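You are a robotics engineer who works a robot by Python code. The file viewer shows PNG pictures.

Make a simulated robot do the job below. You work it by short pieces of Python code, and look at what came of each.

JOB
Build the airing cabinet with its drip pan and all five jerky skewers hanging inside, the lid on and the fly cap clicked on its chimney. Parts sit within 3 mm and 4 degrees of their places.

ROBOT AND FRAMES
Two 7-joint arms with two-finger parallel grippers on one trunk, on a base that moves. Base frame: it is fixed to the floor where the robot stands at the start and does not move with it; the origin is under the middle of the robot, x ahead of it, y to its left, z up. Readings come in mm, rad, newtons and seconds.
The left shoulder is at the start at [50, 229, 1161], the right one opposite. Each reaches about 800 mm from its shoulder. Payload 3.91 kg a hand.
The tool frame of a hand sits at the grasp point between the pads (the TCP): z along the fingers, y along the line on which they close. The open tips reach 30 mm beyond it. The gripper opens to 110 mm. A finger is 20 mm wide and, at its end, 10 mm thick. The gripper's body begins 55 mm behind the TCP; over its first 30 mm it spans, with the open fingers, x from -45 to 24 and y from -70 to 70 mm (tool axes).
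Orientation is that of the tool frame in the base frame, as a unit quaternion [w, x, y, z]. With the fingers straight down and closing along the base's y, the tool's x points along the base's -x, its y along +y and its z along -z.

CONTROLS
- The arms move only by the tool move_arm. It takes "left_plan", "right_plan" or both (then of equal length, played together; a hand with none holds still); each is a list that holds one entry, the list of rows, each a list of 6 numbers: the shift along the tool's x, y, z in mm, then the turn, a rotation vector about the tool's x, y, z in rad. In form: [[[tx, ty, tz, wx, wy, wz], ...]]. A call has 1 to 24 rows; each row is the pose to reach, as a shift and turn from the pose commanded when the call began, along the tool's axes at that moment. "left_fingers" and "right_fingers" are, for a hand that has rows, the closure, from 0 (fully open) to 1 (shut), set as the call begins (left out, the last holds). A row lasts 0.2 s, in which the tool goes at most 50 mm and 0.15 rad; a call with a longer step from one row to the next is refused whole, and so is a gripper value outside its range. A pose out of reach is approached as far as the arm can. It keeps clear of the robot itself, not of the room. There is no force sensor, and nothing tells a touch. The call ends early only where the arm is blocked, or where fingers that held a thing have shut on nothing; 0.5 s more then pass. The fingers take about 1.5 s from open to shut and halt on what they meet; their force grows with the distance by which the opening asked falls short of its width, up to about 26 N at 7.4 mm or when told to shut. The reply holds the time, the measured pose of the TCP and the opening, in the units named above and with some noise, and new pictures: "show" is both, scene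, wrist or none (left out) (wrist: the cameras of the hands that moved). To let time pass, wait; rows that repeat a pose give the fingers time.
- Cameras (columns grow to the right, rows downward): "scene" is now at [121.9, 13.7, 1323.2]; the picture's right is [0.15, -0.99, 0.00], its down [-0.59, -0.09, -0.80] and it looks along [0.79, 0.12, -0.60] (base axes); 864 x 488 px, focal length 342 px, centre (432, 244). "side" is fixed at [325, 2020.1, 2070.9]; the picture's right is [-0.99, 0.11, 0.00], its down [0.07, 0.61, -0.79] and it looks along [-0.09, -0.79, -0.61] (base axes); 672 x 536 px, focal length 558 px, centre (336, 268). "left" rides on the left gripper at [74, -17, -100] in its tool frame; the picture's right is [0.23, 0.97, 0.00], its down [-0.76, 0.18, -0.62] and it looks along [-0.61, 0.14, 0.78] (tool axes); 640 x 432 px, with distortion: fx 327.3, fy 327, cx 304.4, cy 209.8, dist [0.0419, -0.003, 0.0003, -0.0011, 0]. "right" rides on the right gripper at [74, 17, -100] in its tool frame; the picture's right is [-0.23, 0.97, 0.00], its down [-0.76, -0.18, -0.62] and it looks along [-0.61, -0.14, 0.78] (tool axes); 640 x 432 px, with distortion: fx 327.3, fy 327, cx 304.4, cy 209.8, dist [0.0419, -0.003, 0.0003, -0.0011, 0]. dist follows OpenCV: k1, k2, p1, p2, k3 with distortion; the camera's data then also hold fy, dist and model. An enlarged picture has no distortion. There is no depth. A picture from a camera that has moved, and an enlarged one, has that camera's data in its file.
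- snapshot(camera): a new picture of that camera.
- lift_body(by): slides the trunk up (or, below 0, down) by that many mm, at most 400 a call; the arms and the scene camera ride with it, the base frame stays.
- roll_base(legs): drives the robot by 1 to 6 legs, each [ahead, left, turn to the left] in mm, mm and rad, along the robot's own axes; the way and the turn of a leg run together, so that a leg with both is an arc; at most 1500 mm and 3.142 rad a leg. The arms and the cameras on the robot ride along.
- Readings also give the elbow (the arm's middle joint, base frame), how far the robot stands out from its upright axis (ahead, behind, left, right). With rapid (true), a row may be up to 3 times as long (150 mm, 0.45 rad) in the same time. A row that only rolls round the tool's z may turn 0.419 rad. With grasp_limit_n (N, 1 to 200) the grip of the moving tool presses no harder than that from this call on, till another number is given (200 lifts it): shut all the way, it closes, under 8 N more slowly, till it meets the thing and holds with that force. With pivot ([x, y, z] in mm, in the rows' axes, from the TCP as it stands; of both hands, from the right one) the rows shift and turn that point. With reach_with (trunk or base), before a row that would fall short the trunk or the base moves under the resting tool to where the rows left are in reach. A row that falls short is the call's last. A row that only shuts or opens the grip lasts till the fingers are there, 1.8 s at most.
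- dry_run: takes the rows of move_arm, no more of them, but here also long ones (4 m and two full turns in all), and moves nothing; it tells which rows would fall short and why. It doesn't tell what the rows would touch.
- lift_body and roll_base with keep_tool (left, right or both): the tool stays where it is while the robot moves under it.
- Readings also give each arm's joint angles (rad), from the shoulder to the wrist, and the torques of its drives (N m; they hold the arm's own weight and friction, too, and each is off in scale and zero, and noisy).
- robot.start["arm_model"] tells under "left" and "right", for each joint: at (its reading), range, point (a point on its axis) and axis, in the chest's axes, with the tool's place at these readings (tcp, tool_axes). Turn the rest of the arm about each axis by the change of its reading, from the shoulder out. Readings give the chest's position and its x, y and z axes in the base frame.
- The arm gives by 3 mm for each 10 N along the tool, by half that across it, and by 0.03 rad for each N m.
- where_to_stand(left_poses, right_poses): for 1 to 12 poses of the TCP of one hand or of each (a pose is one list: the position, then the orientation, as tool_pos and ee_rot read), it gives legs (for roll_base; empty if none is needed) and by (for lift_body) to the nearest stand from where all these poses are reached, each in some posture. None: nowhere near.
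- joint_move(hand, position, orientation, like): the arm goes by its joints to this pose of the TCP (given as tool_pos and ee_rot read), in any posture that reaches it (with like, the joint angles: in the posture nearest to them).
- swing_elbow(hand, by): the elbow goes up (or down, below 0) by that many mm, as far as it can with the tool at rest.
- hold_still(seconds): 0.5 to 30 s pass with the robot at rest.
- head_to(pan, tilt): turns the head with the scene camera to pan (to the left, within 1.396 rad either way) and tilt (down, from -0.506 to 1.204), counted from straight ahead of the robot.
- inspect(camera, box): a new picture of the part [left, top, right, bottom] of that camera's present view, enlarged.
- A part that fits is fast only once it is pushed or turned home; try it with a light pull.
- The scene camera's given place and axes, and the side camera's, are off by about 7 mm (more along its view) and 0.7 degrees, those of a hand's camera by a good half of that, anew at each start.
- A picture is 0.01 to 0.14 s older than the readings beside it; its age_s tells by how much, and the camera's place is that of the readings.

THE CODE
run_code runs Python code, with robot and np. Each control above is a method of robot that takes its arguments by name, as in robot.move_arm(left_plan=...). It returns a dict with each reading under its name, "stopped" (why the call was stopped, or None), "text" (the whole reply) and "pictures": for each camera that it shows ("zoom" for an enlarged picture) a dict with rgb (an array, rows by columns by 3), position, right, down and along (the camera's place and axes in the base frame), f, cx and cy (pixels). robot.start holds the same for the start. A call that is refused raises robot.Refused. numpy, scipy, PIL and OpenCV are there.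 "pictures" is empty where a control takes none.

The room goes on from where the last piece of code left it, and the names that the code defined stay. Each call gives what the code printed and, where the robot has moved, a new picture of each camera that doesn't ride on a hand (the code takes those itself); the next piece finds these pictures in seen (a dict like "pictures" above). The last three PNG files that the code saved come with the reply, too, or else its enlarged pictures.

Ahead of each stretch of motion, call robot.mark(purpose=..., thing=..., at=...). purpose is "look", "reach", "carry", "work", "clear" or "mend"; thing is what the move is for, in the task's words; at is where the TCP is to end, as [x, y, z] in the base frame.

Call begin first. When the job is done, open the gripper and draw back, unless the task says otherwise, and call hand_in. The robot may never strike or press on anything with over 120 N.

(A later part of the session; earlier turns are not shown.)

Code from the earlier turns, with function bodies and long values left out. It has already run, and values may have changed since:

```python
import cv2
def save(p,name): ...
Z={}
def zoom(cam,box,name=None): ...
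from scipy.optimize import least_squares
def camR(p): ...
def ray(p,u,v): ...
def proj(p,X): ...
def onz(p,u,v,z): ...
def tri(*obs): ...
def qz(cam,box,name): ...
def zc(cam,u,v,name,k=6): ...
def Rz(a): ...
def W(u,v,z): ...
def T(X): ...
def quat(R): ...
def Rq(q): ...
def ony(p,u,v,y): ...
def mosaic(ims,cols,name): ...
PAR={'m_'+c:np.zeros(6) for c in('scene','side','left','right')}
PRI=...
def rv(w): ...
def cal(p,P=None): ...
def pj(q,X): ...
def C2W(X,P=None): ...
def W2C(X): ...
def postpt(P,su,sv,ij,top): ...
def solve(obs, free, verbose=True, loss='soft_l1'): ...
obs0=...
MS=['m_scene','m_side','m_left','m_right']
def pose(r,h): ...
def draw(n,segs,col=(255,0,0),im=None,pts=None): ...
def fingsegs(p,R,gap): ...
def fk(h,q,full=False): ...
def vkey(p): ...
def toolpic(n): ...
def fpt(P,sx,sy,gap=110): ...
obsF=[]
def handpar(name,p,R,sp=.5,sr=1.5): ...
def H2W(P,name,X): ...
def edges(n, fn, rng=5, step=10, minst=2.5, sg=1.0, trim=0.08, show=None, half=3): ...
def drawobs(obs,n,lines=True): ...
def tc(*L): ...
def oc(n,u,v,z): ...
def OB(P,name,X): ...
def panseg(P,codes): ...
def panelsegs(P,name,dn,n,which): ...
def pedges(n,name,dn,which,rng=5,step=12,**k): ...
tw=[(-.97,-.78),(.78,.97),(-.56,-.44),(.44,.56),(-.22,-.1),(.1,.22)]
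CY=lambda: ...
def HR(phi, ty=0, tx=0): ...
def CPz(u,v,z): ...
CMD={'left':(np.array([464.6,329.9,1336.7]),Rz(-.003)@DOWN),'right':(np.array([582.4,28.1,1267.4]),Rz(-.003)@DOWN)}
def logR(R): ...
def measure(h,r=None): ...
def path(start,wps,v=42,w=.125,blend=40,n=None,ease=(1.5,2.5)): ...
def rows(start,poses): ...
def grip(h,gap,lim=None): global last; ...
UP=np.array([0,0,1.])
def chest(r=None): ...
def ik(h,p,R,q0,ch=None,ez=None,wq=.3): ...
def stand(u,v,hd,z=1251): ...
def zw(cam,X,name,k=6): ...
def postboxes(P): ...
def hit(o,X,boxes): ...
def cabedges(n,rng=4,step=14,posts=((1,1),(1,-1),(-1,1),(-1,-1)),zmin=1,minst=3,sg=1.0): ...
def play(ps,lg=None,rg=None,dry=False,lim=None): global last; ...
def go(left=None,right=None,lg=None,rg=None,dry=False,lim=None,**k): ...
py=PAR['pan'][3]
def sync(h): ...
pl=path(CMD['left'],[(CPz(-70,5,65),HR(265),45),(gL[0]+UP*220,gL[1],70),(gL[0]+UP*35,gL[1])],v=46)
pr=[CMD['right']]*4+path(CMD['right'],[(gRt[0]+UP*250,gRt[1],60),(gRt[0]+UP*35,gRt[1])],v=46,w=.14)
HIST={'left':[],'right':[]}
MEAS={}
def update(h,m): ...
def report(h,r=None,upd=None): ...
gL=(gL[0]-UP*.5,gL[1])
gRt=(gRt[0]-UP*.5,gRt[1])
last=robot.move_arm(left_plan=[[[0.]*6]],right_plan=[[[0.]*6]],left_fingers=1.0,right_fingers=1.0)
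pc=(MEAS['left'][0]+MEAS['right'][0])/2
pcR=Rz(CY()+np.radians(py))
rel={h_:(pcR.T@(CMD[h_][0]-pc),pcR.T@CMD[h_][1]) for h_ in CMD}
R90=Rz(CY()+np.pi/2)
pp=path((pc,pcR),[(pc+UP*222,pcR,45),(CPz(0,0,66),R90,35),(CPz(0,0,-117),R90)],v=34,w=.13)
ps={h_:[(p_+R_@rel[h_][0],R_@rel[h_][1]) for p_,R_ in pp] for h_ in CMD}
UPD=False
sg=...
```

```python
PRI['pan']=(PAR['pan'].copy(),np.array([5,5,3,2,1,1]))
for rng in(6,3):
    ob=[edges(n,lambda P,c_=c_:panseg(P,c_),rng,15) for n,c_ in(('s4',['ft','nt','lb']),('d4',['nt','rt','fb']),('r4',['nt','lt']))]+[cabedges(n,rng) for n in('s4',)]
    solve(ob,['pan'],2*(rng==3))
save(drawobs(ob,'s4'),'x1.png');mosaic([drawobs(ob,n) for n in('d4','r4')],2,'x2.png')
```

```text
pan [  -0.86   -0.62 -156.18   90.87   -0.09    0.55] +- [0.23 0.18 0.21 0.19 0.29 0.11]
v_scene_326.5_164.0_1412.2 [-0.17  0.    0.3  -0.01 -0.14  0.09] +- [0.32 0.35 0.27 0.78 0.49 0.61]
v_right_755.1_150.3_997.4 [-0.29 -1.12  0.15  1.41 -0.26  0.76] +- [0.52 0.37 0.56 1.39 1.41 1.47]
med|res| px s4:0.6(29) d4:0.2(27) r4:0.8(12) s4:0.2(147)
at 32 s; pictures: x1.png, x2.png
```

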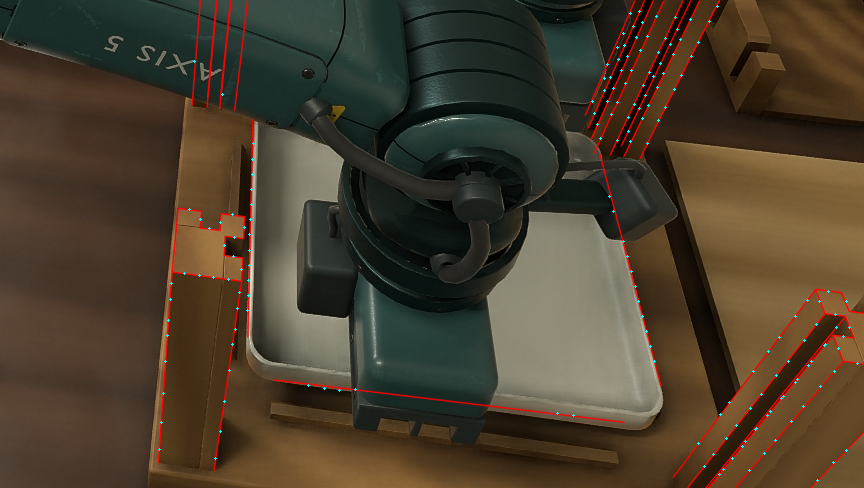

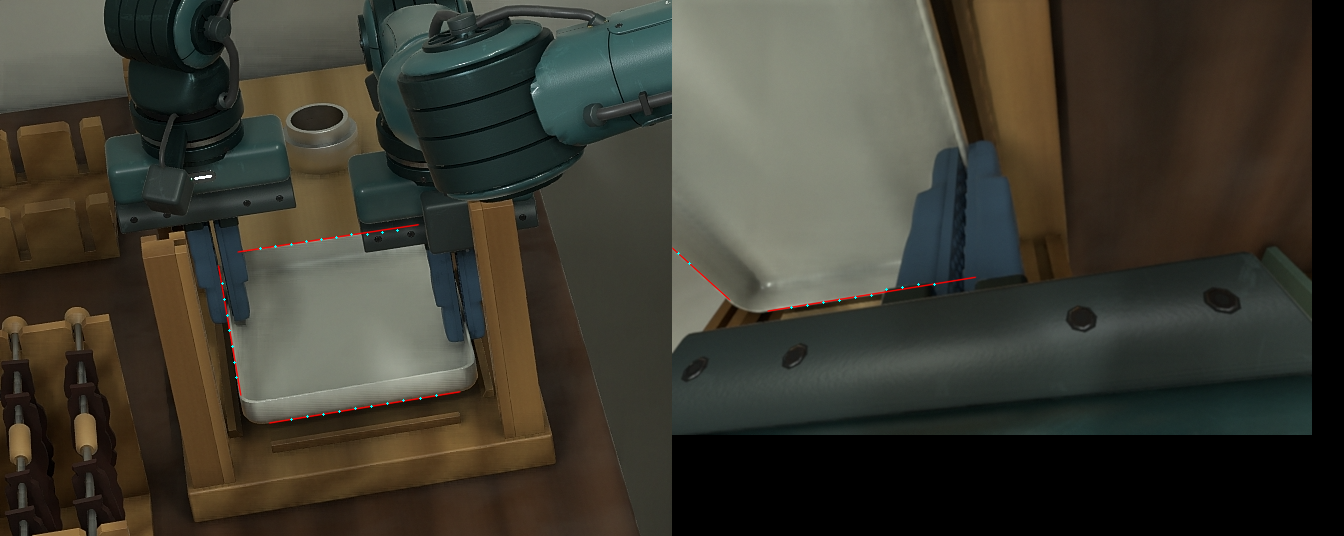

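```python
c_=CPz(0,0,-117);tgt=(CPz(.8,.7,-129.6),Rz(CY()+np.radians(89.3)))
pp=path((c_,R90),[tgt],n=4)
ps={h_:[(p_+R_@rel[h_][0],R_@rel[h_][1]) for p_,R_ in pp] for h_ in CMD}
play(ps)
robot.mark(purpose='clear',thing='drip pan',at=list(map(float,CPz(-74,35,65))))
last=robot.move_arm(left_plan=[[[0.]*6]],right_plan=[[[0.]*6]],left_fingers=1-28/110,right_fingers=1-28/110)
PAR['pan']=np.array([0,0,-169,90,0,0.]);PRI['pan']=(PAR['pan'].copy(),np.array([5,5,3,2,1,1]))
zw('scene',OB(PAR,'pan',[0,0,10]),'s4',3.2);zw('side',OB(PAR,'pan',[0,0,50]),'d4',6);zw('right',OB(PAR,'pan',[0,0,10]),'r4',1.)
for rng in(6,3):
    ob=[edges(n,lambda P,c_=c_:panseg(P,c_),rng,15) for n,c_ in(('s4',['ft','nt']),('d4',['nt','rt']),('r4',['nt','lt']))]+[cabedges(n,rng) for n in('s4',)]
    solve(ob,['pan'],2*(rng==3))
zc('side',60,140,'d6',3);zc('scene',730,190,'s7',3);zc('side',70,240,'d7',4)
vl=[[CPz(461,-451,-193),CPz(461,-451,300)],[CPz(461,-451,-193),CPz(461,380,-193)],[CPz(461,-451,-193),CPz(0,-451,-193)]]
mosaic([draw(n,vl) for n in('d6','d7')],2,'x1.png');save(draw('s7',vl),'x2.png');save(drawobs(ob,'d4'),'x3.png')
print(oc('s1_wall',750,305,-193),oc('s0_pl',700,99,-193))
```

```text
left at [ -72.86   35.68 -129.49] err [ 1.28 -0.41  0.05] mrad [-5.01 -3.15  3.45] gap 2.7 elbow [-95. 317. 164.] q [1.353, -0.012, -1.894, 1.463, -1.768, 1.23, -0.014] tau [11.46, -1.58, 4.79, 2.09, 0.58, 0.36, 0.02] chest z 1249.6
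right at [  73.92  -35.6  -130.3 ] err [ 0.03 -0.71 -0.99] mrad [1.86 2.99 1.84] gap 2.5 elbow [-119. -221.  201.] q [1.466, 0.403, -2.002, 1.258, -1.508, 1.093, -0.721] tau [17.12, 0.39, 3.82, -2.18, -0.85, -0.2, 0.12] chest z 1249.6
pan [   0.2     0.07 -169.04   89.77   -0.3     0.3 ] +- [0.25 0.35 1.18 0.22 0.36 0.65]
v_scene_326.3_164.1_1412.2 [-0.25 -0.    0.41 -0.09  0.08  0.1 ] +- [0.34 0.36 0.28 0.8  0.51 0.63]
v_right_757.9_150.9_985.0 [-0.06 -0.47  0.1   0.55 -0.04  0.15] +- [0.55 0.36 0.57 1.38 1.45 1.46]
med|res| px s4:0.1(20) d4:0.3(16) r4:0.2(9) s4:0.2(142)
[ 461.76   34.08 -193.  ] [ 461.56  -36.54 -193.  ]
at 34 s; pictures: scene, side, x1.png, x2.png, x3.png
```

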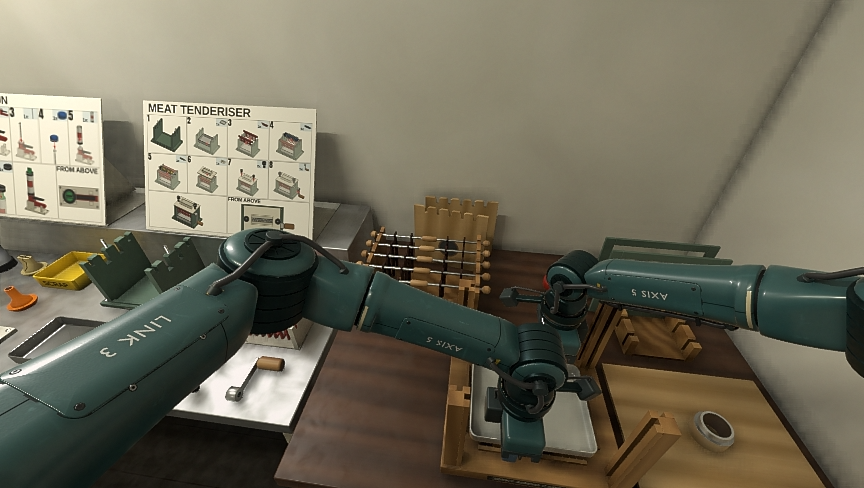

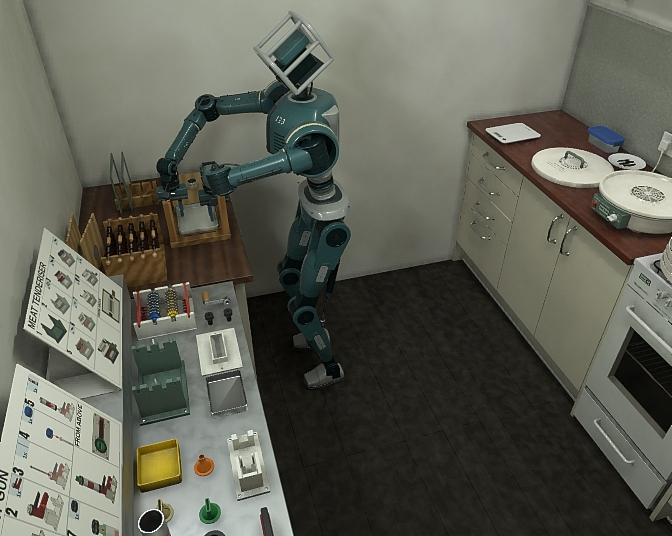

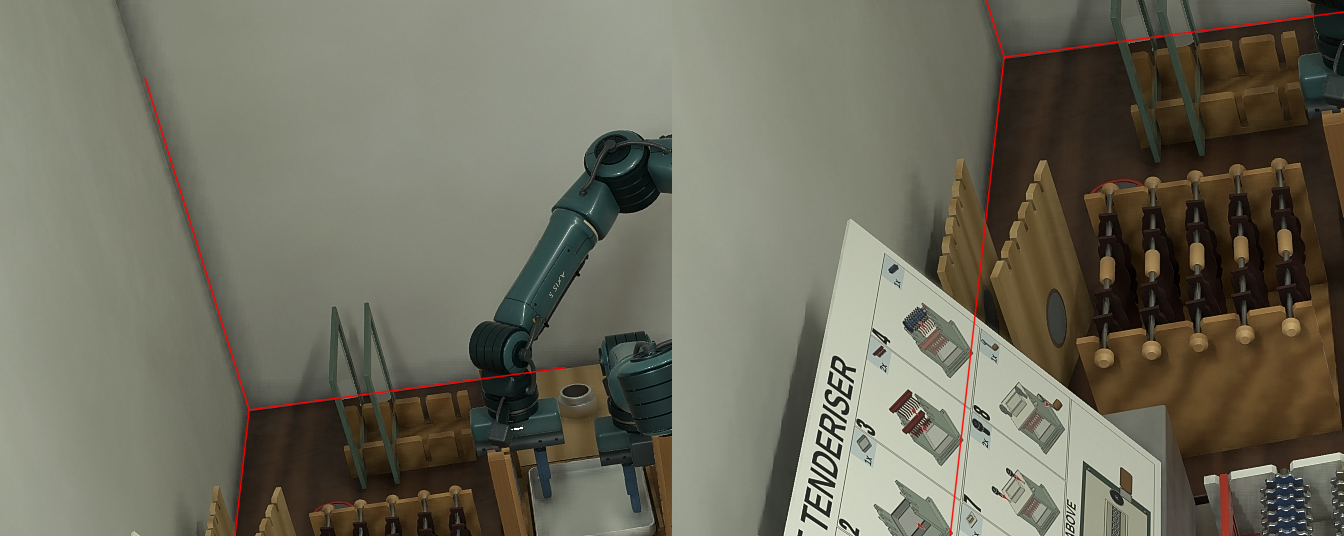

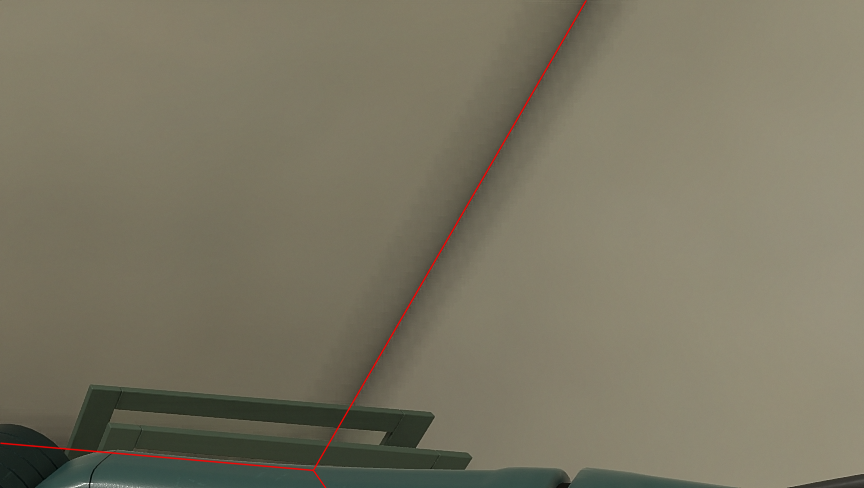

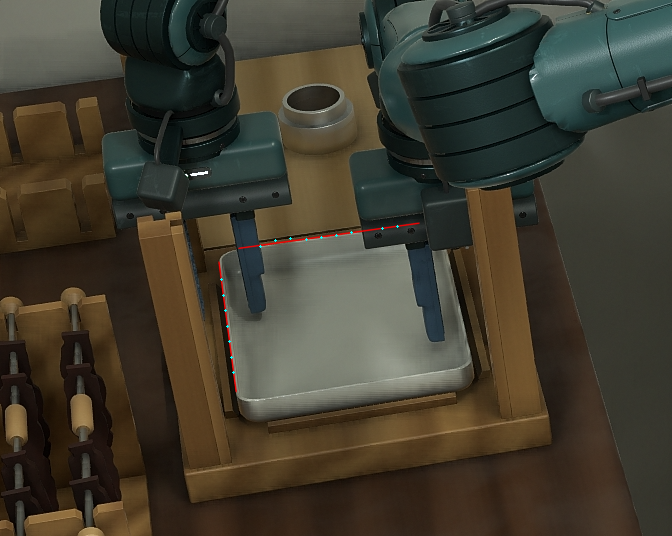

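```python
UPD=False
pl=path(CMD['left'],[(CPz(-74,35,45),HR(270),40),(CPz(-10,110,80),HR(266))],v=44)
pr=path(CMD['right'],[(CPz(74,-35,70),HR(90),35),(CPz(140,-265,100),HR(90))],v=46)
if play({'left':pl,'right':pr},dry=True):play({'left':pl,'right':pr})
def heading():
    return np.arctan2(last['chest axes'][0][1],last['chest axes'][0][0])
def legto(u,v,hd):
    h0=heading();th=CY()+np.radians(hd)-h0;d=Rz(-(h0+th/2))@(C2W([u,v,0])-last['chest position'])/np.sinc(th/2/np.pi)
    return [float(d[0]),float(d[1]),float(th)]
ch=stand(-328,100,-25)
qn=np.array([1.4,.6,-1.8,1.5,-1.7,1.3,0.])
for nm,p_,R_ in(('w1',CPz(373,169,-28),HR(259.6)),('w1up',CPz(373,169,130),HR(259.6)),('Rhover',CPz(0,-118,175),HR(360)),('Rdown',CPz(0,-118,-4),HR(360)),('Lhover',CPz(0,118,175),HR(360)),('Ldown',CPz(0,118,-4),HR(360))):
    for ez in(0,80):print(nm,ik('left',p_,R_,qn,ch=ch,ez=ez))
print(legto(-328,100,-25))
```

```text
12 rows: every row is in reach
left at [-10.23 109.99  79.69] err [-0.23 -0.01 -0.31] mrad [-2.53 -5.07  0.66] gap 27.9 elbow [-91. 399. 273.] q [1.684, 0.253, -1.607, 1.599, -1.466, 1.557, -0.279] tau [14.03, -0.18, 5.79, -0.63, -0.08, -0.06, 0.02] chest z 1250.3
right at [ 140.66 -264.6    99.04] err [ 0.66  0.4  -0.96] mrad [ 1.47  3.62 -1.48] gap 28.6 elbow [-157. -292.  288.] q [1.794, 0.665, -1.876, 0.869, -1.328, 1.562, -1.414] tau [16.7, -0.98, 2.71, -0.99, 0.01, -0.02, 0.05] chest z 1250.3
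w1 (array([ 1.6 ,  0.6 , -1.98,  0.81, -1.27,  1.3 , -1.15]), 0.0, array([123., 319., 236.]))
w1 (array([ 1.77,  0.48, -2.54,  0.81, -0.78,  1.13, -1.26]), 0.0, array([122., 289., 277.]))
w1up (array([ 1.54,  0.59, -1.11,  0.8 , -1.91,  1.87, -1.16]), 0.0, array([123., 315., 238.]))
w1up (array([ 1.9 ,  0.58, -2.05,  0.8 , -1.17,  1.56, -1.17]), 0.0, array([113., 319., 316.]))
Rhover (array([ 1.58,  0.02, -1.16,  1.55, -1.57,  1.98,  1.97]), 0.0, array([ 90., 143., 246.]))
Rhover (array([ 1.82,  0.08, -1.45,  1.55, -1.32,  1.71,  1.94]), 0.0, array([ 89., 165., 317.]))
Rdown (array([ 1.58,  0.09, -1.74,  1.63, -1.57,  1.4 ,  1.98]), 0.0, array([ 99., 162., 237.]))
Rdown (array([ 1.86, -0.01, -2.04,  1.63, -1.28,  1.1 ,  1.93]), 0.0, array([ 77., 142., 317.]))
Lhover (array([ 1.54,  0.75, -1.01,  2.32, -1.2 ,  1.98,  2.07]), 0.0, array([114., 366., 240.]))
Lhover (array([ 1.93,  0.85, -1.43,  2.32, -1.11,  1.7 ,  1.94]), 0.0, array([ 92., 400., 317.]))
Ldown (array([ 1.59,  0.86, -1.81,  2.41, -1.73,  1.41,  2.  ]), 0.0, array([105., 395., 237.]))
Ldown (array([ 1.96,  0.74, -2.19,  2.41, -1.64,  1.13,  2.03]), 0.0, array([103., 369., 316.]))
[123.7413941027362, 10.340421536143706, -0.41743252550390075]
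at 36 s; pictures: scene, side
```

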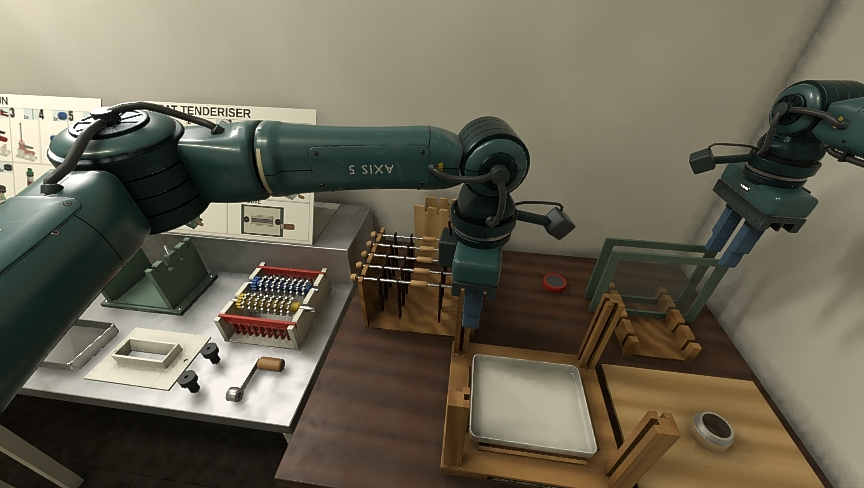

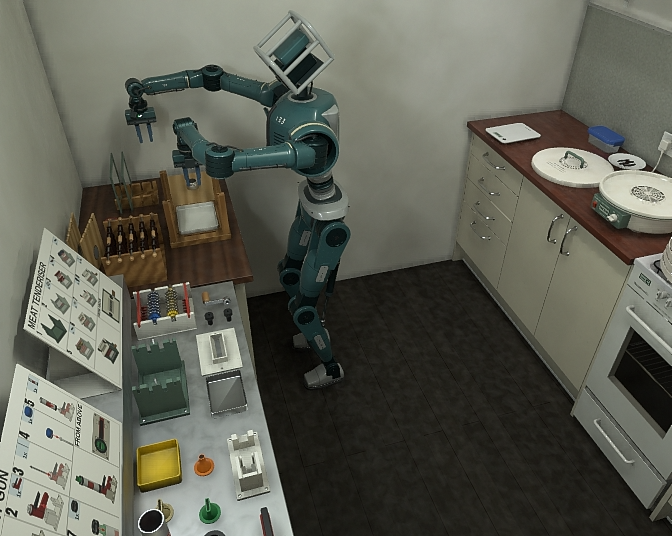

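```python
zw('right',CPz(275,-274,-20),'r_scr',1.5)
robot.mark(purpose='reach',thing='first notched wall',at=list(map(float,CPz(373,169,-28))))
last=robot.roll_base(legs=[legto(-328,112,-25)],keep_tool='both');print(last['stopped'],W2C(last['chest position']),np.degrees(heading()-CY()))
last=robot.head_to(pan=0.2,tilt=0.9)
HIST={'left':[],'right':[]}
report('left',upd=True);report('right',upd=True);print(W2C(last['pictures']['scene']['position']))
zw('scene',CPz(400,160,-90),'s8',5);save(Z['s8'],'x1.png')
```

```text
None [-332.05  112.93  237.11] -24.619383556068307
left at [-12.52 112.93  79.72] err [-2.52  2.93 -0.28] mrad [-2.61  1.11  5.89] gap 27.9 elbow [104. 388. 277.] q [1.742, 0.782, -1.607, 2.389, -1.429, 1.536, 0.396] tau [9.37, -0.37, 4.57, -0.72, -0.08, -0.08, 0.0] chest z 1251.2
right at [ 140.85 -261.16  100.55] err [0.85 3.84 0.55] mrad [ 0.25 -0.17  3.71] gap 28.6 elbow [-153. -322.  296.] q [1.794, 0.354, -1.822, 1.075, -1.306, 1.522, -1.316] tau [16.66, -0.07, 4.03, -1.37, 0.1, -0.03, -0.05] chest z 1251.2
[-226.24   82.54  377.21]
at 42 s; pictures: scene, side, x1.png
```

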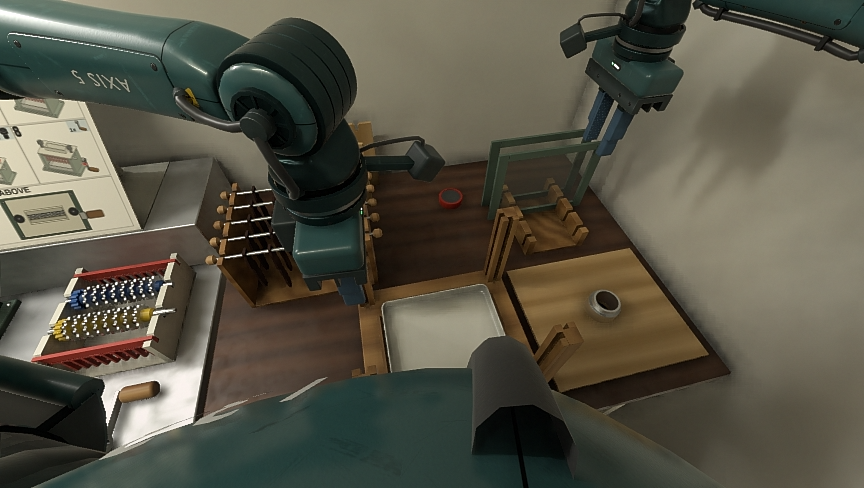

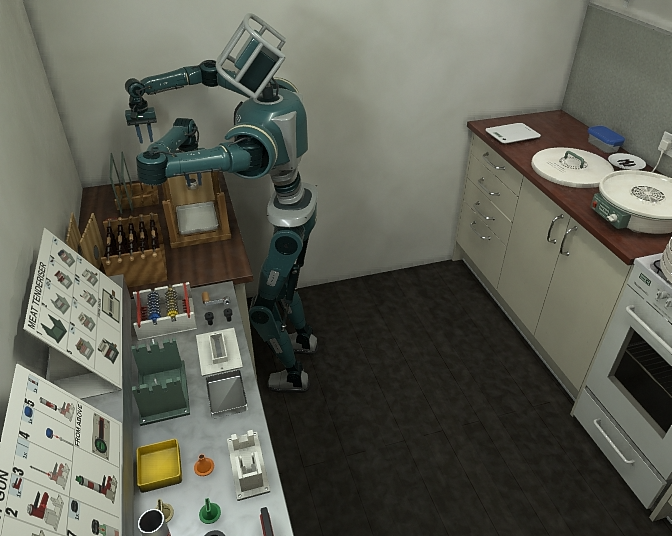

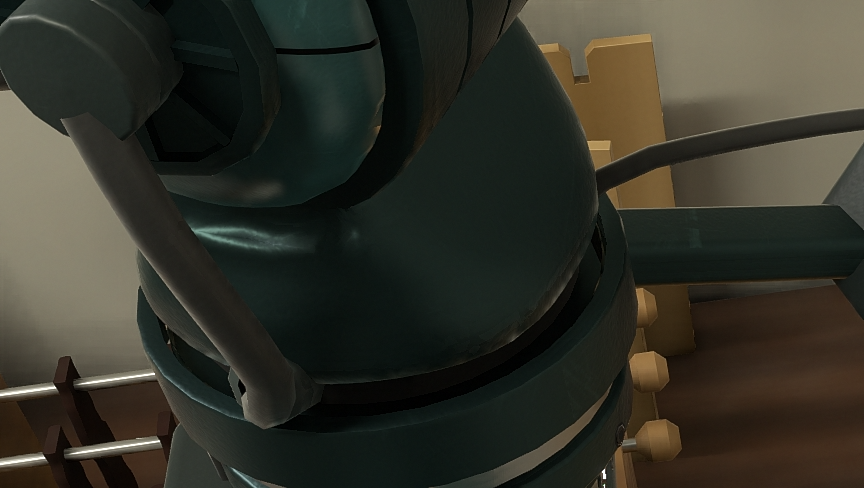

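```python
def OBR(name):
    o=PAR[name];return Rz(CY())@rv([0,0,np.radians(o[3])])@rv(np.radians([o[4],o[5],0]))
for nm in('w1','w2'):PAR[nm][2]=-193;PRI[nm][1][2]=.05
gw=(OB(PAR,'w1',[0,0,163]),HR(270+PAR['w1'][3]))
go(left=[(gw[0]+UP*90,gw[1],35),(gw[0]+UP*55,gw[1])],v=44,ease=(1.5,4))
zw('left',CPz(400,160,-40),'l9',1.3);zw('scene',CPz(400,160,-70),'s9',4.5);zw('side',CPz(400,160,-30),'d9',6);zw('right',CPz(400,160,-70),'r9',3)
for rng in(7,3):
    obW=[pedges('s1_wall','w1','wd',[('T',*tw),('L',(.55,1)),('R',(.6,1))],3),pedges('s1_wall','w2','wd',[('T',*tw),('L',(.88,1)),('R',(0,1))],3),
     pedges('i','w1','wd',[('T',*tw),('L',(.4,1)),('R',(.3,1))],3),pedges('i','w2','wd',[('T',*tw),('R',(.5,1))],3),
     pedges('s9','w1','wd',[('L',(.55,1)),('R',(.6,1))],rng),pedges('s9','w2','wd',[('L',(.88,1)),('R',(0,1))],rng),
     pedges('l9','w1','wd',[('T',*tw),('t',*tw)],rng),pedges('l9','w2','wd',[('T',*tw),('t',*tw)],rng)]
    solve(obW+obs0,['w1','w2','wd'],rng==3)
save(drawobs(obW,'s9'),'x1.png');mosaic([drawobs(obW,'l9'),'d9'],2,'x2.png')
```

```text
13 rows: every row is in reach
left at [373.66 170.52  25.73] err [0.57 1.21 0.73] mrad [-6.01 -3.34  1.61] gap 27.9 elbow [120. 329. 234.] q [1.559, 0.583, -1.635, 0.773, -1.522, 1.508, -1.131] tau [16.95, 0.55, 3.95, 0.09, -0.11, -0.14, 0.04] chest z 1250.6
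w1 [ 373.15  168.88 -193.01  -10.24   -0.     -0.  ] +- [0.12 0.25 0.05 0.07 0.01 0.01]
w2 [ 430.08  146.24 -192.99   -1.18    0.      0.  ] +- [0.19 0.27 0.05 0.11 0.01 0.01]
wd [  5.91 181.84 168.82] +- [0.12 0.18 0.29]
med|res| px s1_wall:0.2(27) s1_wall:0.3(32) i:0.0(27) i:0.3(14) s9:0.2(18) s9:0.2(21) l9:0.1(14) l9:0.1(14) s1_bl:0.6(16) s1_br:1.1(16) s1_fl:0.4(18) s1_fr:0.4(14) l1_a:0.4(12) l1_c:0.4(10) r1_a:0.9(10) r1_b:0.7(10) s0_pl:0.4(20) s0_pr:0.4(20) e:0.8(12)
at 44 s; pictures: scene, side, x1.png, x2.png
```

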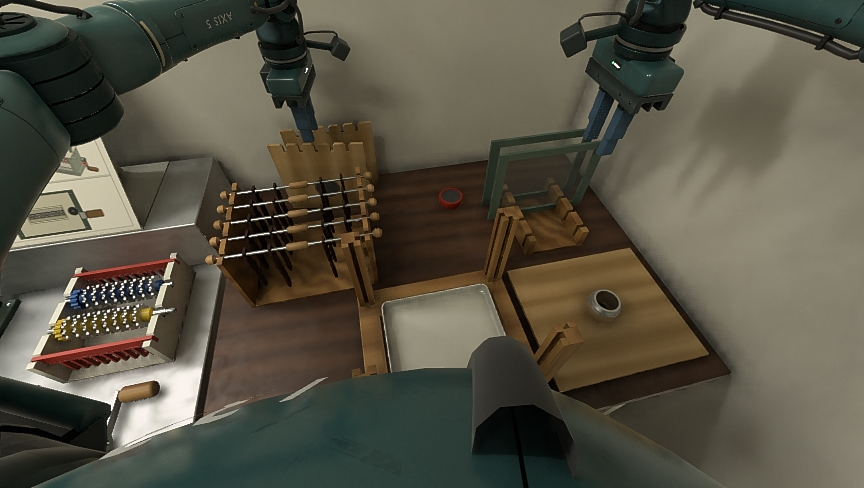

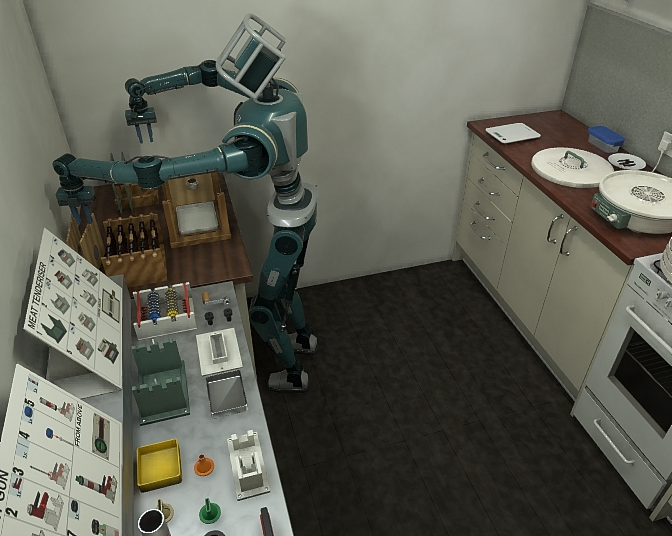

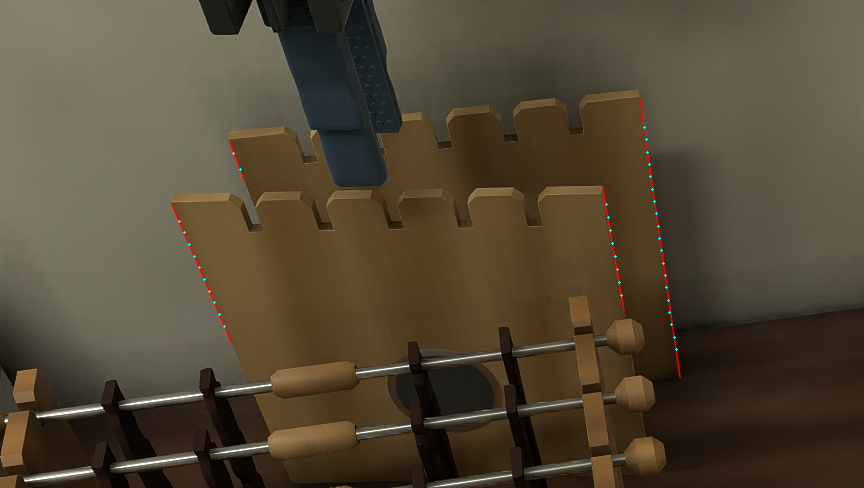

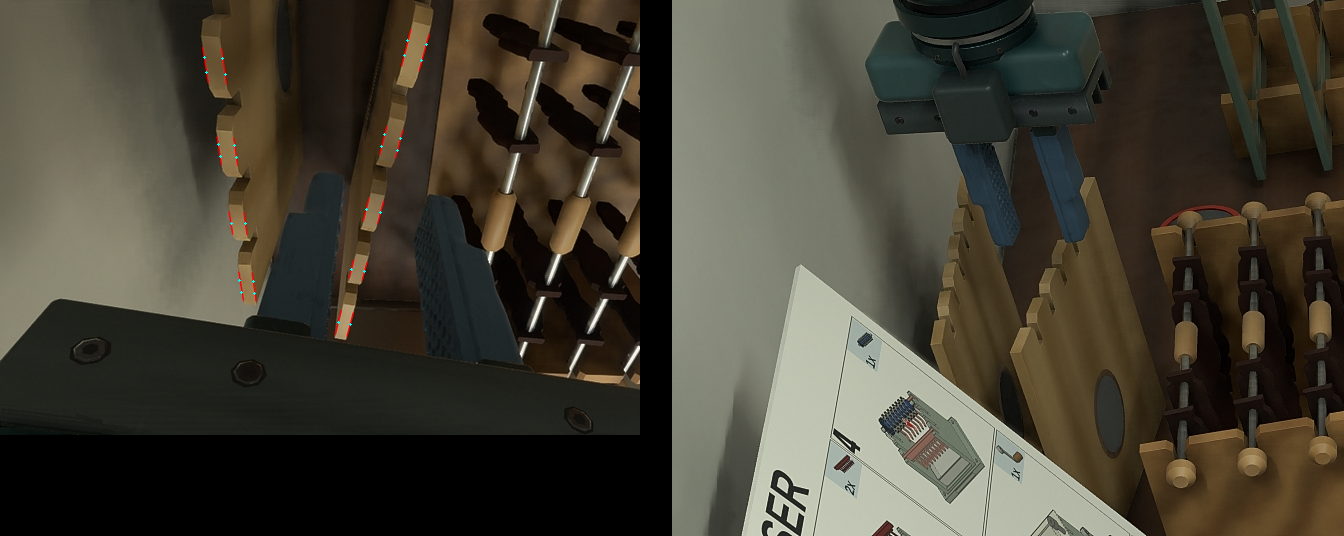

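```python
report('left',upd=True)
gw=(OB(PAR,'w1',[0,0,163]),HR(270+PAR['w1'][3]))
go(left=[gw],v=25)
grip('left',0)
zw('left',gw[0]-UP*10,'l10',1.5);zw('scene',CPz(400,160,-70),'s10',4.5)
def boxsegs(name,dn):
    t,w,h=PAR[dn];o=[]
    for x in(-t/2,t/2):o.append(OB(PAR,name,[[x,-w/2,0],[x,w/2,0],[x,w/2,h],[x,-w/2,h],[x,-w/2,0]]))
    return o
mosaic([draw('l10',boxsegs('w1','wd')),draw('s10',boxsegs('w1','wd'))],2,'x1.png')
```

```text
left at [373.66 170.52  25.73] err [0.57 1.21 0.73] mrad [-6.01 -3.34  1.61] gap 27.9 elbow [120. 329. 234.] q [1.559, 0.583, -1.635, 0.773, -1.522, 1.508, -1.131] tau [16.95, 0.55, 3.95, 0.09, -0.11, -0.14, 0.04] chest z 1250.6
5 rows: every row is in reach
left at [372.36 168.26 -30.41] err [-0.78 -0.62 -0.41] mrad [ 3.47 -2.83  1.46] gap 27.9 elbow [118. 321. 208.] q [1.464, 0.555, -1.646, 0.733, -1.539, 1.414, -1.138] tau [16.07, 0.09, 3.88, 0.24, -0.06, -0.14, 0.04] chest z 1250.6
stopped None t 46.6
left at [372.26 167.87 -30.61] err [-0.89 -1.01 -0.61] mrad [ 3.46 -2.97  1.21] gap 5.8 elbow [118. 321. 208.] q [1.464, 0.555, -1.646, 0.733, -1.539, 1.414, -1.138] tau [16.9, 0.57, 3.77, -0.11, -0.02, -0.06, 0.02] chest z 1250.6
at 47 s; pictures: scene, side, x1.png
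```

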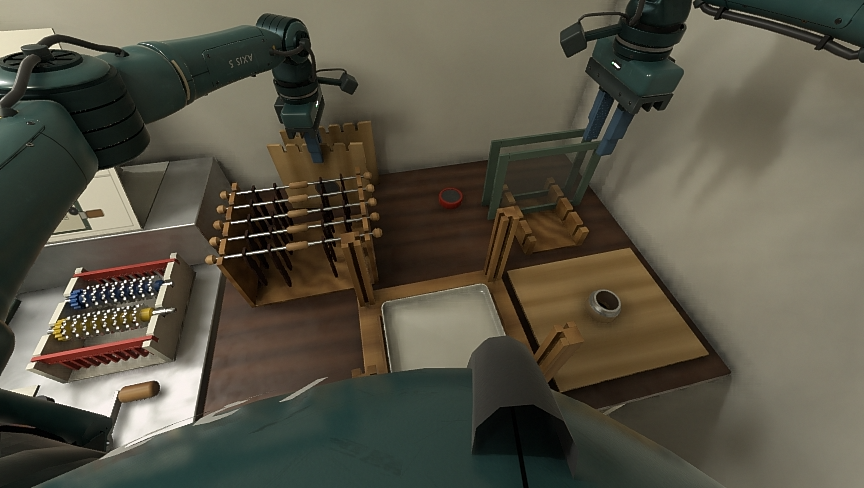

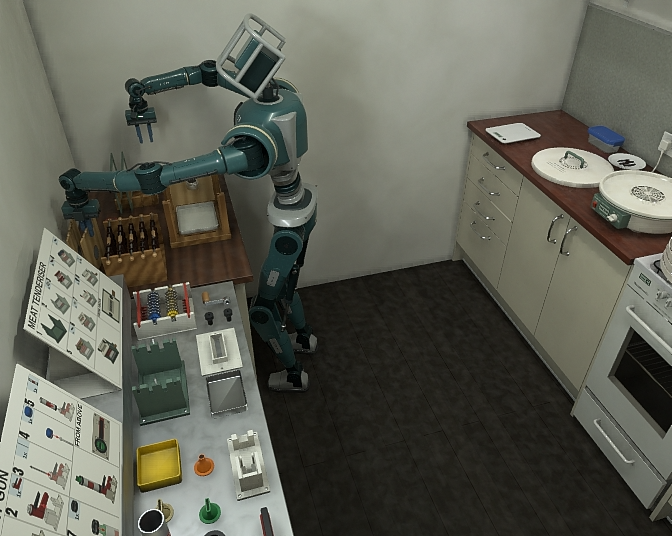

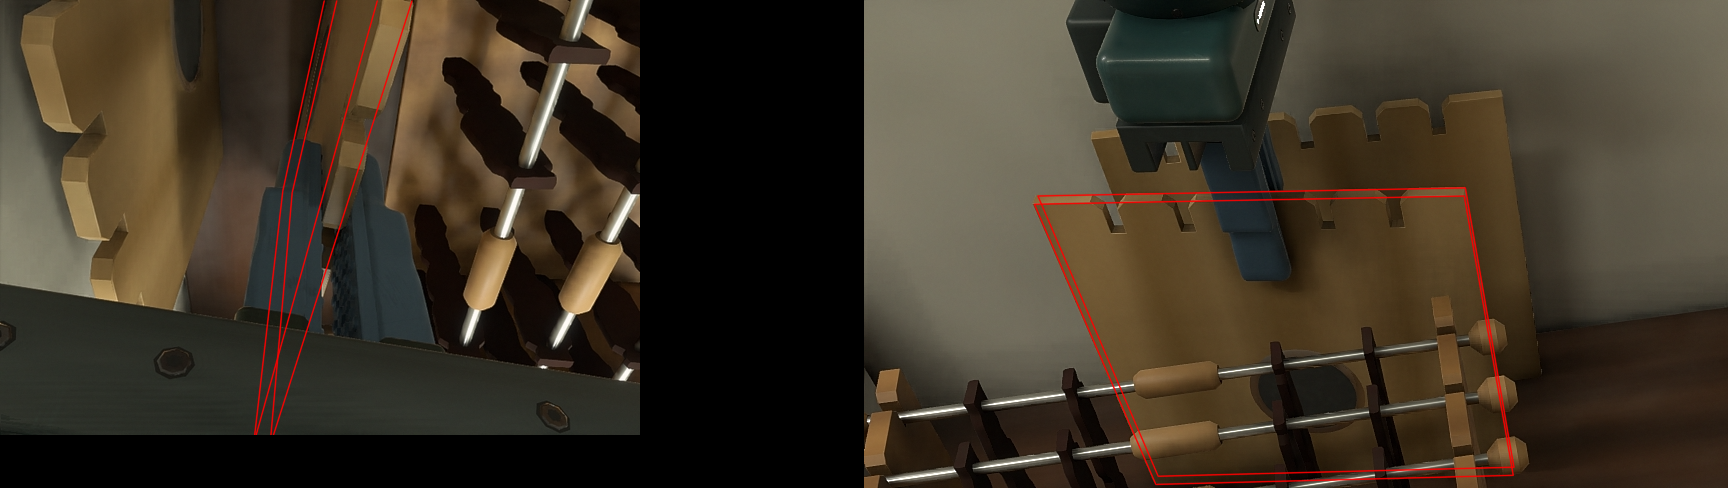

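```python
robot.mark(purpose='carry',thing='first notched wall',at=list(map(float,CPz(0,-117.8,-6))))
go(left=[(gw[0]+UP*185,gw[1],30),(CPz(130,0,195),HR(328),60),(CPz(0,-117.8,192),HR(360),14),(CPz(0,-117.8,169),HR(360))],v=36,ease=(2,5))
PAR['p']=np.array([0,-117.8,6,90,0,0.]);PRI['p']=(PAR['p'].copy(),np.array([4,4,2,.7,1,.7]))
zw('scene',CPz(85,-118,15),'sa',6);zw('scene',CPz(-85,-118,15),'sb',6);zw('scene',CPz(0,-118,85),'sc',2.2);zw('side',CPz(0,-118,60),'da',6);zw('left',CPz(0,-118,0),'la',1.3)
bs=boxsegs('p','wd')
mosaic([draw(n,bs) for n in('sa','sb')],1,'x1.png');mosaic([draw(n,bs) for n in('sc','da','la')],2,'x2.png')
```

```text
24 rows: every row is in reach
left at [   0.47 -118.87  169.06] err [ 0.47 -1.07  0.06] mrad [ 4.04 -0.36 -5.33] gap 5.8 elbow [ 72. 175. 353.] q [1.951, 0.038, -1.623, 1.48, -1.189, 1.574, 1.857] tau [12.74, 2.11, 5.5, -2.37, -0.11, -0.04, -0.03] chest z 1251.1
at 52 s; pictures: scene, side, x1.png, x2.png
```

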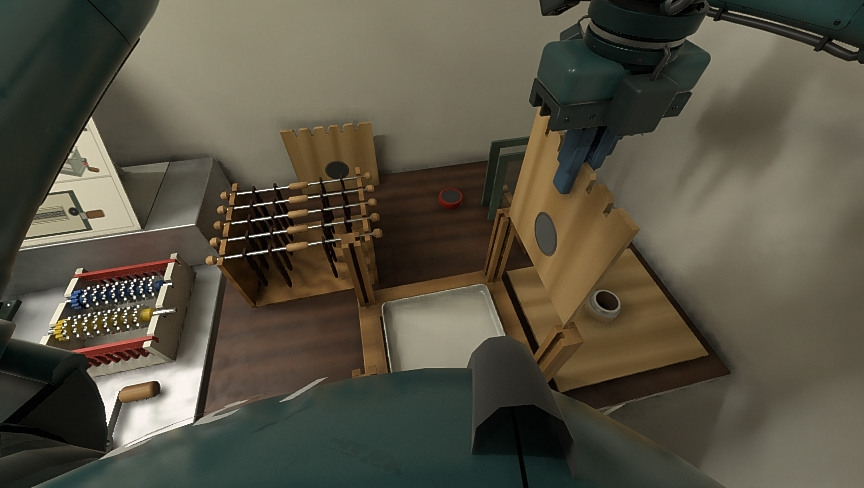

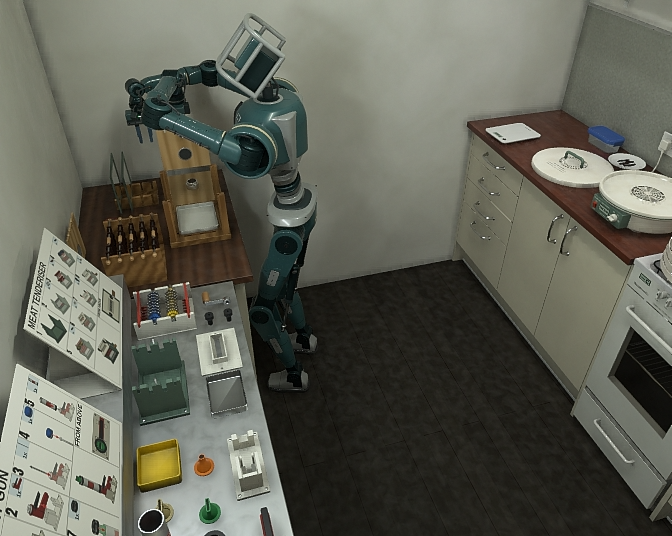

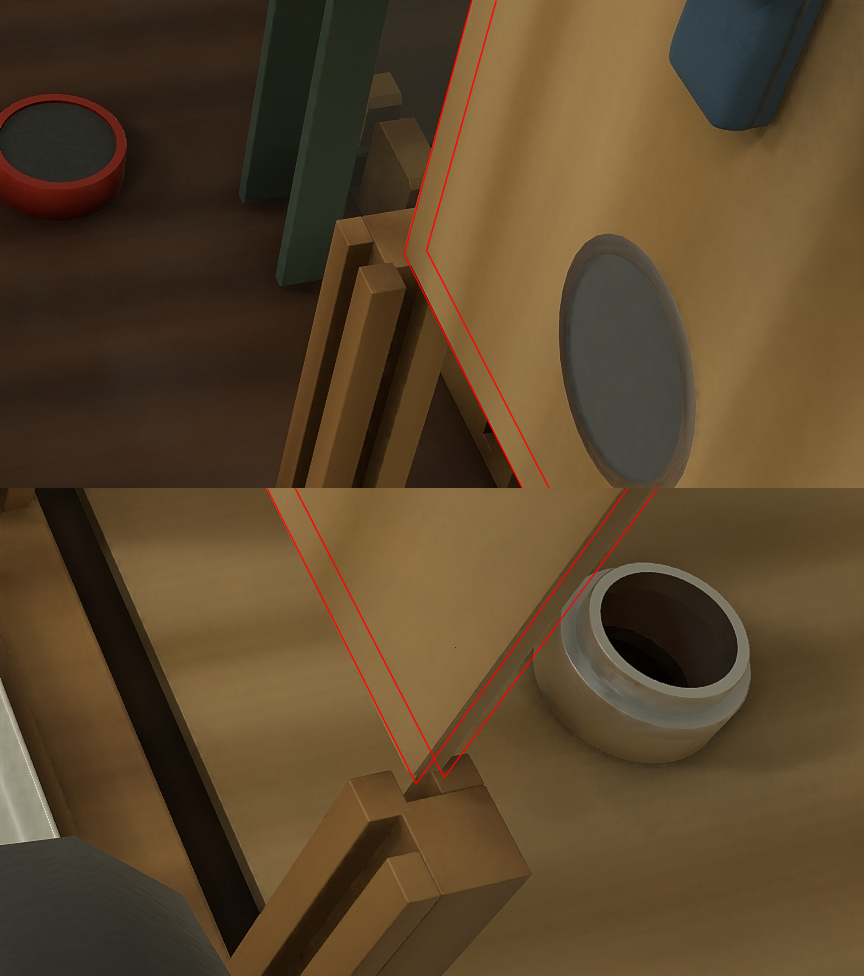

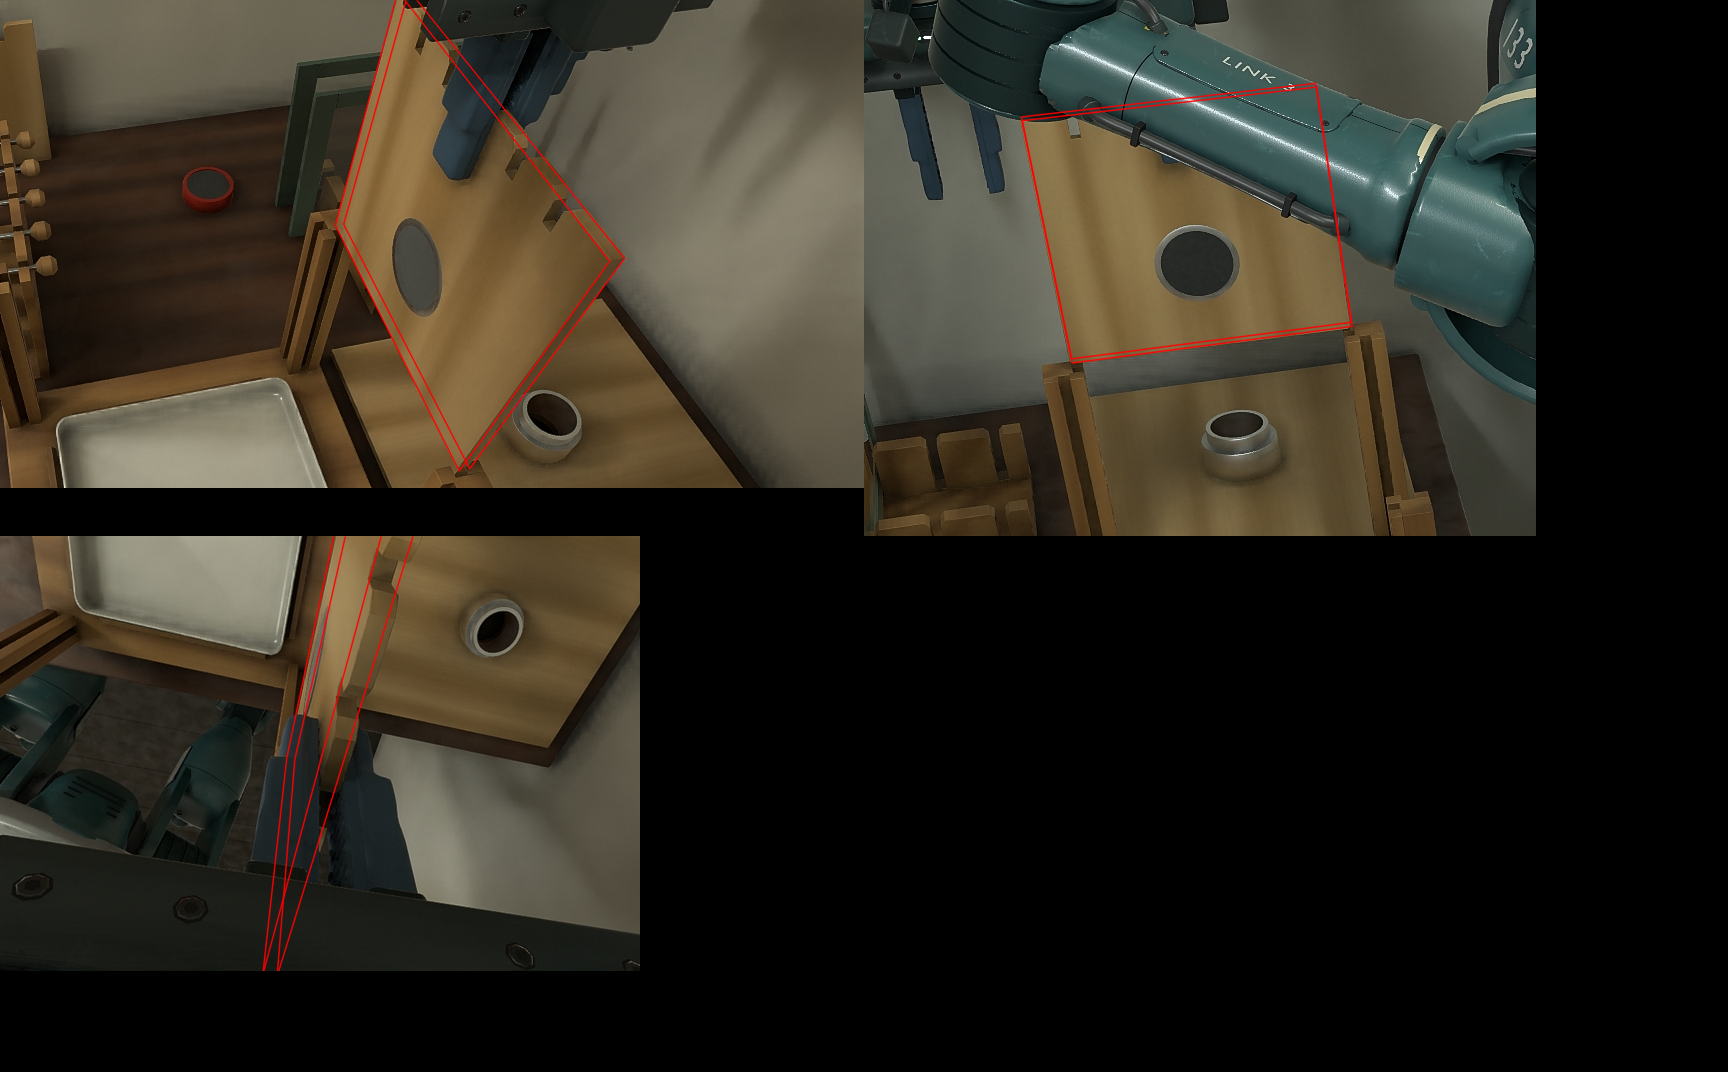

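```python
import time;t0=time.time()
RP=((1,-1),(-1,-1));LP=((1,1),(-1,1))
obsC=[cabedges(n,3,22) for n in('s1_bl','s1_br','s1_fl','s1_fr','l1_a','l1_c','r1_a','r1_b','s0_pl','s0_pr')]+[cabedges(n,2,22) for n in('e','sd_a')]+[cabedges(n,4,22,RP) for n in('sa','sb')]
solve(obsC+obsF,MS+['cab','dim','fing','hlA','hrA'],2);print(time.time()-t0)
def corners(name,dn):
    t,w,h=PAR[dn];return W2C(OB(PAR,name,[[0,w/2,0],[0,-w/2,0],[0,0,h]]))
for rng in(9,3):
    ob=[pedges('sa','p','wd',[('R',(0,.6)),('B',(-1,-.2))],rng,minst=1.5),pedges('sb','p','wd',[('l',(0,.6)),('L',(0,.6)),('B',(.2,1))],rng,minst=1.2),pedges('sc','p','wd',[('l',(.5,1)),('L',(.85,1)),('R',(.5,.9))],max(rng/2,2)),
        pedges('da','p','wd',[('R',(0,.9)),('L',(0,.3)),('B',(-.9,.9))],max(rng/2,2),8)]+[cabedges(n,3,14,RP,.5) for n in('sa','sb')]
    solve(ob,['p'],2*(rng==3))
print(corners('p','wd'))
ob.append(cabedges('da',2,14,RP))
mosaic([drawobs(ob,n) for n in('sa','sb')],1,'x1.png');save(cv2.resize(drawobs(ob,'da')[240:440,150:560],None,fx=3,fy=3,interpolation=cv2.INTER_CUBIC),'x2.png')
```

```text
code9:55: RuntimeWarning: invalid value encountered in sqrt
  P=unp(s.x);PAR.update(P);cov=np.linalg.pinv(s.jac.T@s.jac);sd=np.sqrt(np.diag(cov))
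m_scene [ 3.99  0.35  5.96  4.02  5.84 -9.49] +- [0.61 0.6  0.67 0.98 1.29 1.17]
m_side [ 2.69  0.55 -5.98 -7.29 -3.59 -4.75] +- [2.35 1.94 1.24 0.87 1.02 0.92]
m_left [-1.39  0.9  -2.24  0.28 -7.7   1.96] +- [0.35 0.46 0.7  1.96 1.74 1.67]
m_right [ 2.38 -1.96  4.9  -3.54  7.46 -1.68] +- [0.3  0.42 0.66 1.92 1.59 1.55]
cab [ 673.64   97.1  1013.91   10.58] +- [0.45 0.37 0.57 0.07]
dim [  317922.05  -653459.83  -709931.03   161425.41 -2580876.25  -156280.34] +- [nan  0.  0.  0.  0. nan]
fing [ 9.76  0.77 30.  ] +- [0.12 0.2  0.39]
hlA [ 0.03 -0.27 -0.3  -0.71  0.01 -0.15] +- [0.41 0.43 0.38 1.39 1.5  1.43]
hrA [-0.2  -0.   -0.04  0.06  0.08 -0.12] +- [0.43 0.39 0.39 1.45 1.5  1.48]
v_scene_299.3_139.3_1413.1 [ 0.15  0.11  0.02  0.06 -0.06 -0.02] +- [0.39 0.43 0.37 0.97 0.91 0.93]
v_left_389.6_313.6_1436.2 [-0.09  0.48  0.11 -0.48 -0.73  0.21] +- [0.43 0.52 0.48 1.39 1.36 1.35]
v_right_508.5_45.3_1367.3 [ 0.26 -0.17 -0.41 -0.17  0.78 -0.17] +- [0.41 0.45 0.47 1.38 1.37 1.33]
v_scene_121.9_13.7_1323.2 [ 0.06 -0.08  0.48  0.23  0.19 -0.08] +- [0.42 0.44 0.37 0.98 0.91 0.94]
v_scene_435.6_136.8_1391.7 [-0.15 -0.02 -0.47 -0.17  0.02 -0.16] +- [0.45 0.49 0.39 1.07 0.99 1.03]
med|res| px s1_bl:0.6(123) s1_br:0.3(111) s1_fl:0.5(60) s1_fr:0.3(65) l1_a:0.3(34) l1_c:0.3(56) r1_a:0.4(51) r1_b:0.4(69) s0_pl:0.4(108) s0_pr:0.2(123) e:0.4(181) sd_a:0.4(178) sa:0.3(59) sb:0.3(46) l1_f1T:0.3(4) l1_f2T:0.9(4) r1_f1T:0.6(4) r1_f2T:0.6(4) s1_rf2:0.9(4) s1_rf1:0.4(2) s1_lf2:1.1(4) s1_lf1:1.0(2) sd_f1:1.1(2) sd_f1:1.4(2)
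1.7587735652923584
Traceback (most recent call last):
  File "code21", line 28, in cabedges
    L=np.array(L);return edges(n,lambda P:C2W(L,P),rng,step,minst,sg)
                         ~~~~~^^^^^^^^^^^^^^^^^^^^^^^^^^^^^^^^^^^^^^^
  File "code13", line 6, in edges
    uv=pj(q,np.reshape(fn(PAR),(-1,3))).reshape(-1,2,2);idx=[];pts=[];offs=np.arange(-rng-1,rng+1.01,.25)
                       ~~^^^^^
  File "code21", line 28, in <lambda>
    L=np.array(L);return edges(n,lambda P:C2W(L,P),rng,step,minst,sg)
                                          ~~~^^^^^
  File "code9", line 21, in C2W
    c=(P or PAR)['cab'];a=np.radians(c[3]);R=np.array([[np.cos(a),-np.sin(a),0],[np.sin(a),np.cos(a),0],[0,0,1]]);return np.asarray(X,float)@R.T+c[:3]
                                                                                                                         ~~~~~~~~~~~~~~~~~~~^~~~
ValueError: matmul: Input operand 1 has a mismatch in its core dimension 0, with gufunc signature (n?,k),(k,m?)->(n?,m?) (size 3 is different from 0)
at 52 s; pictures: none, as the robot has not moved
```

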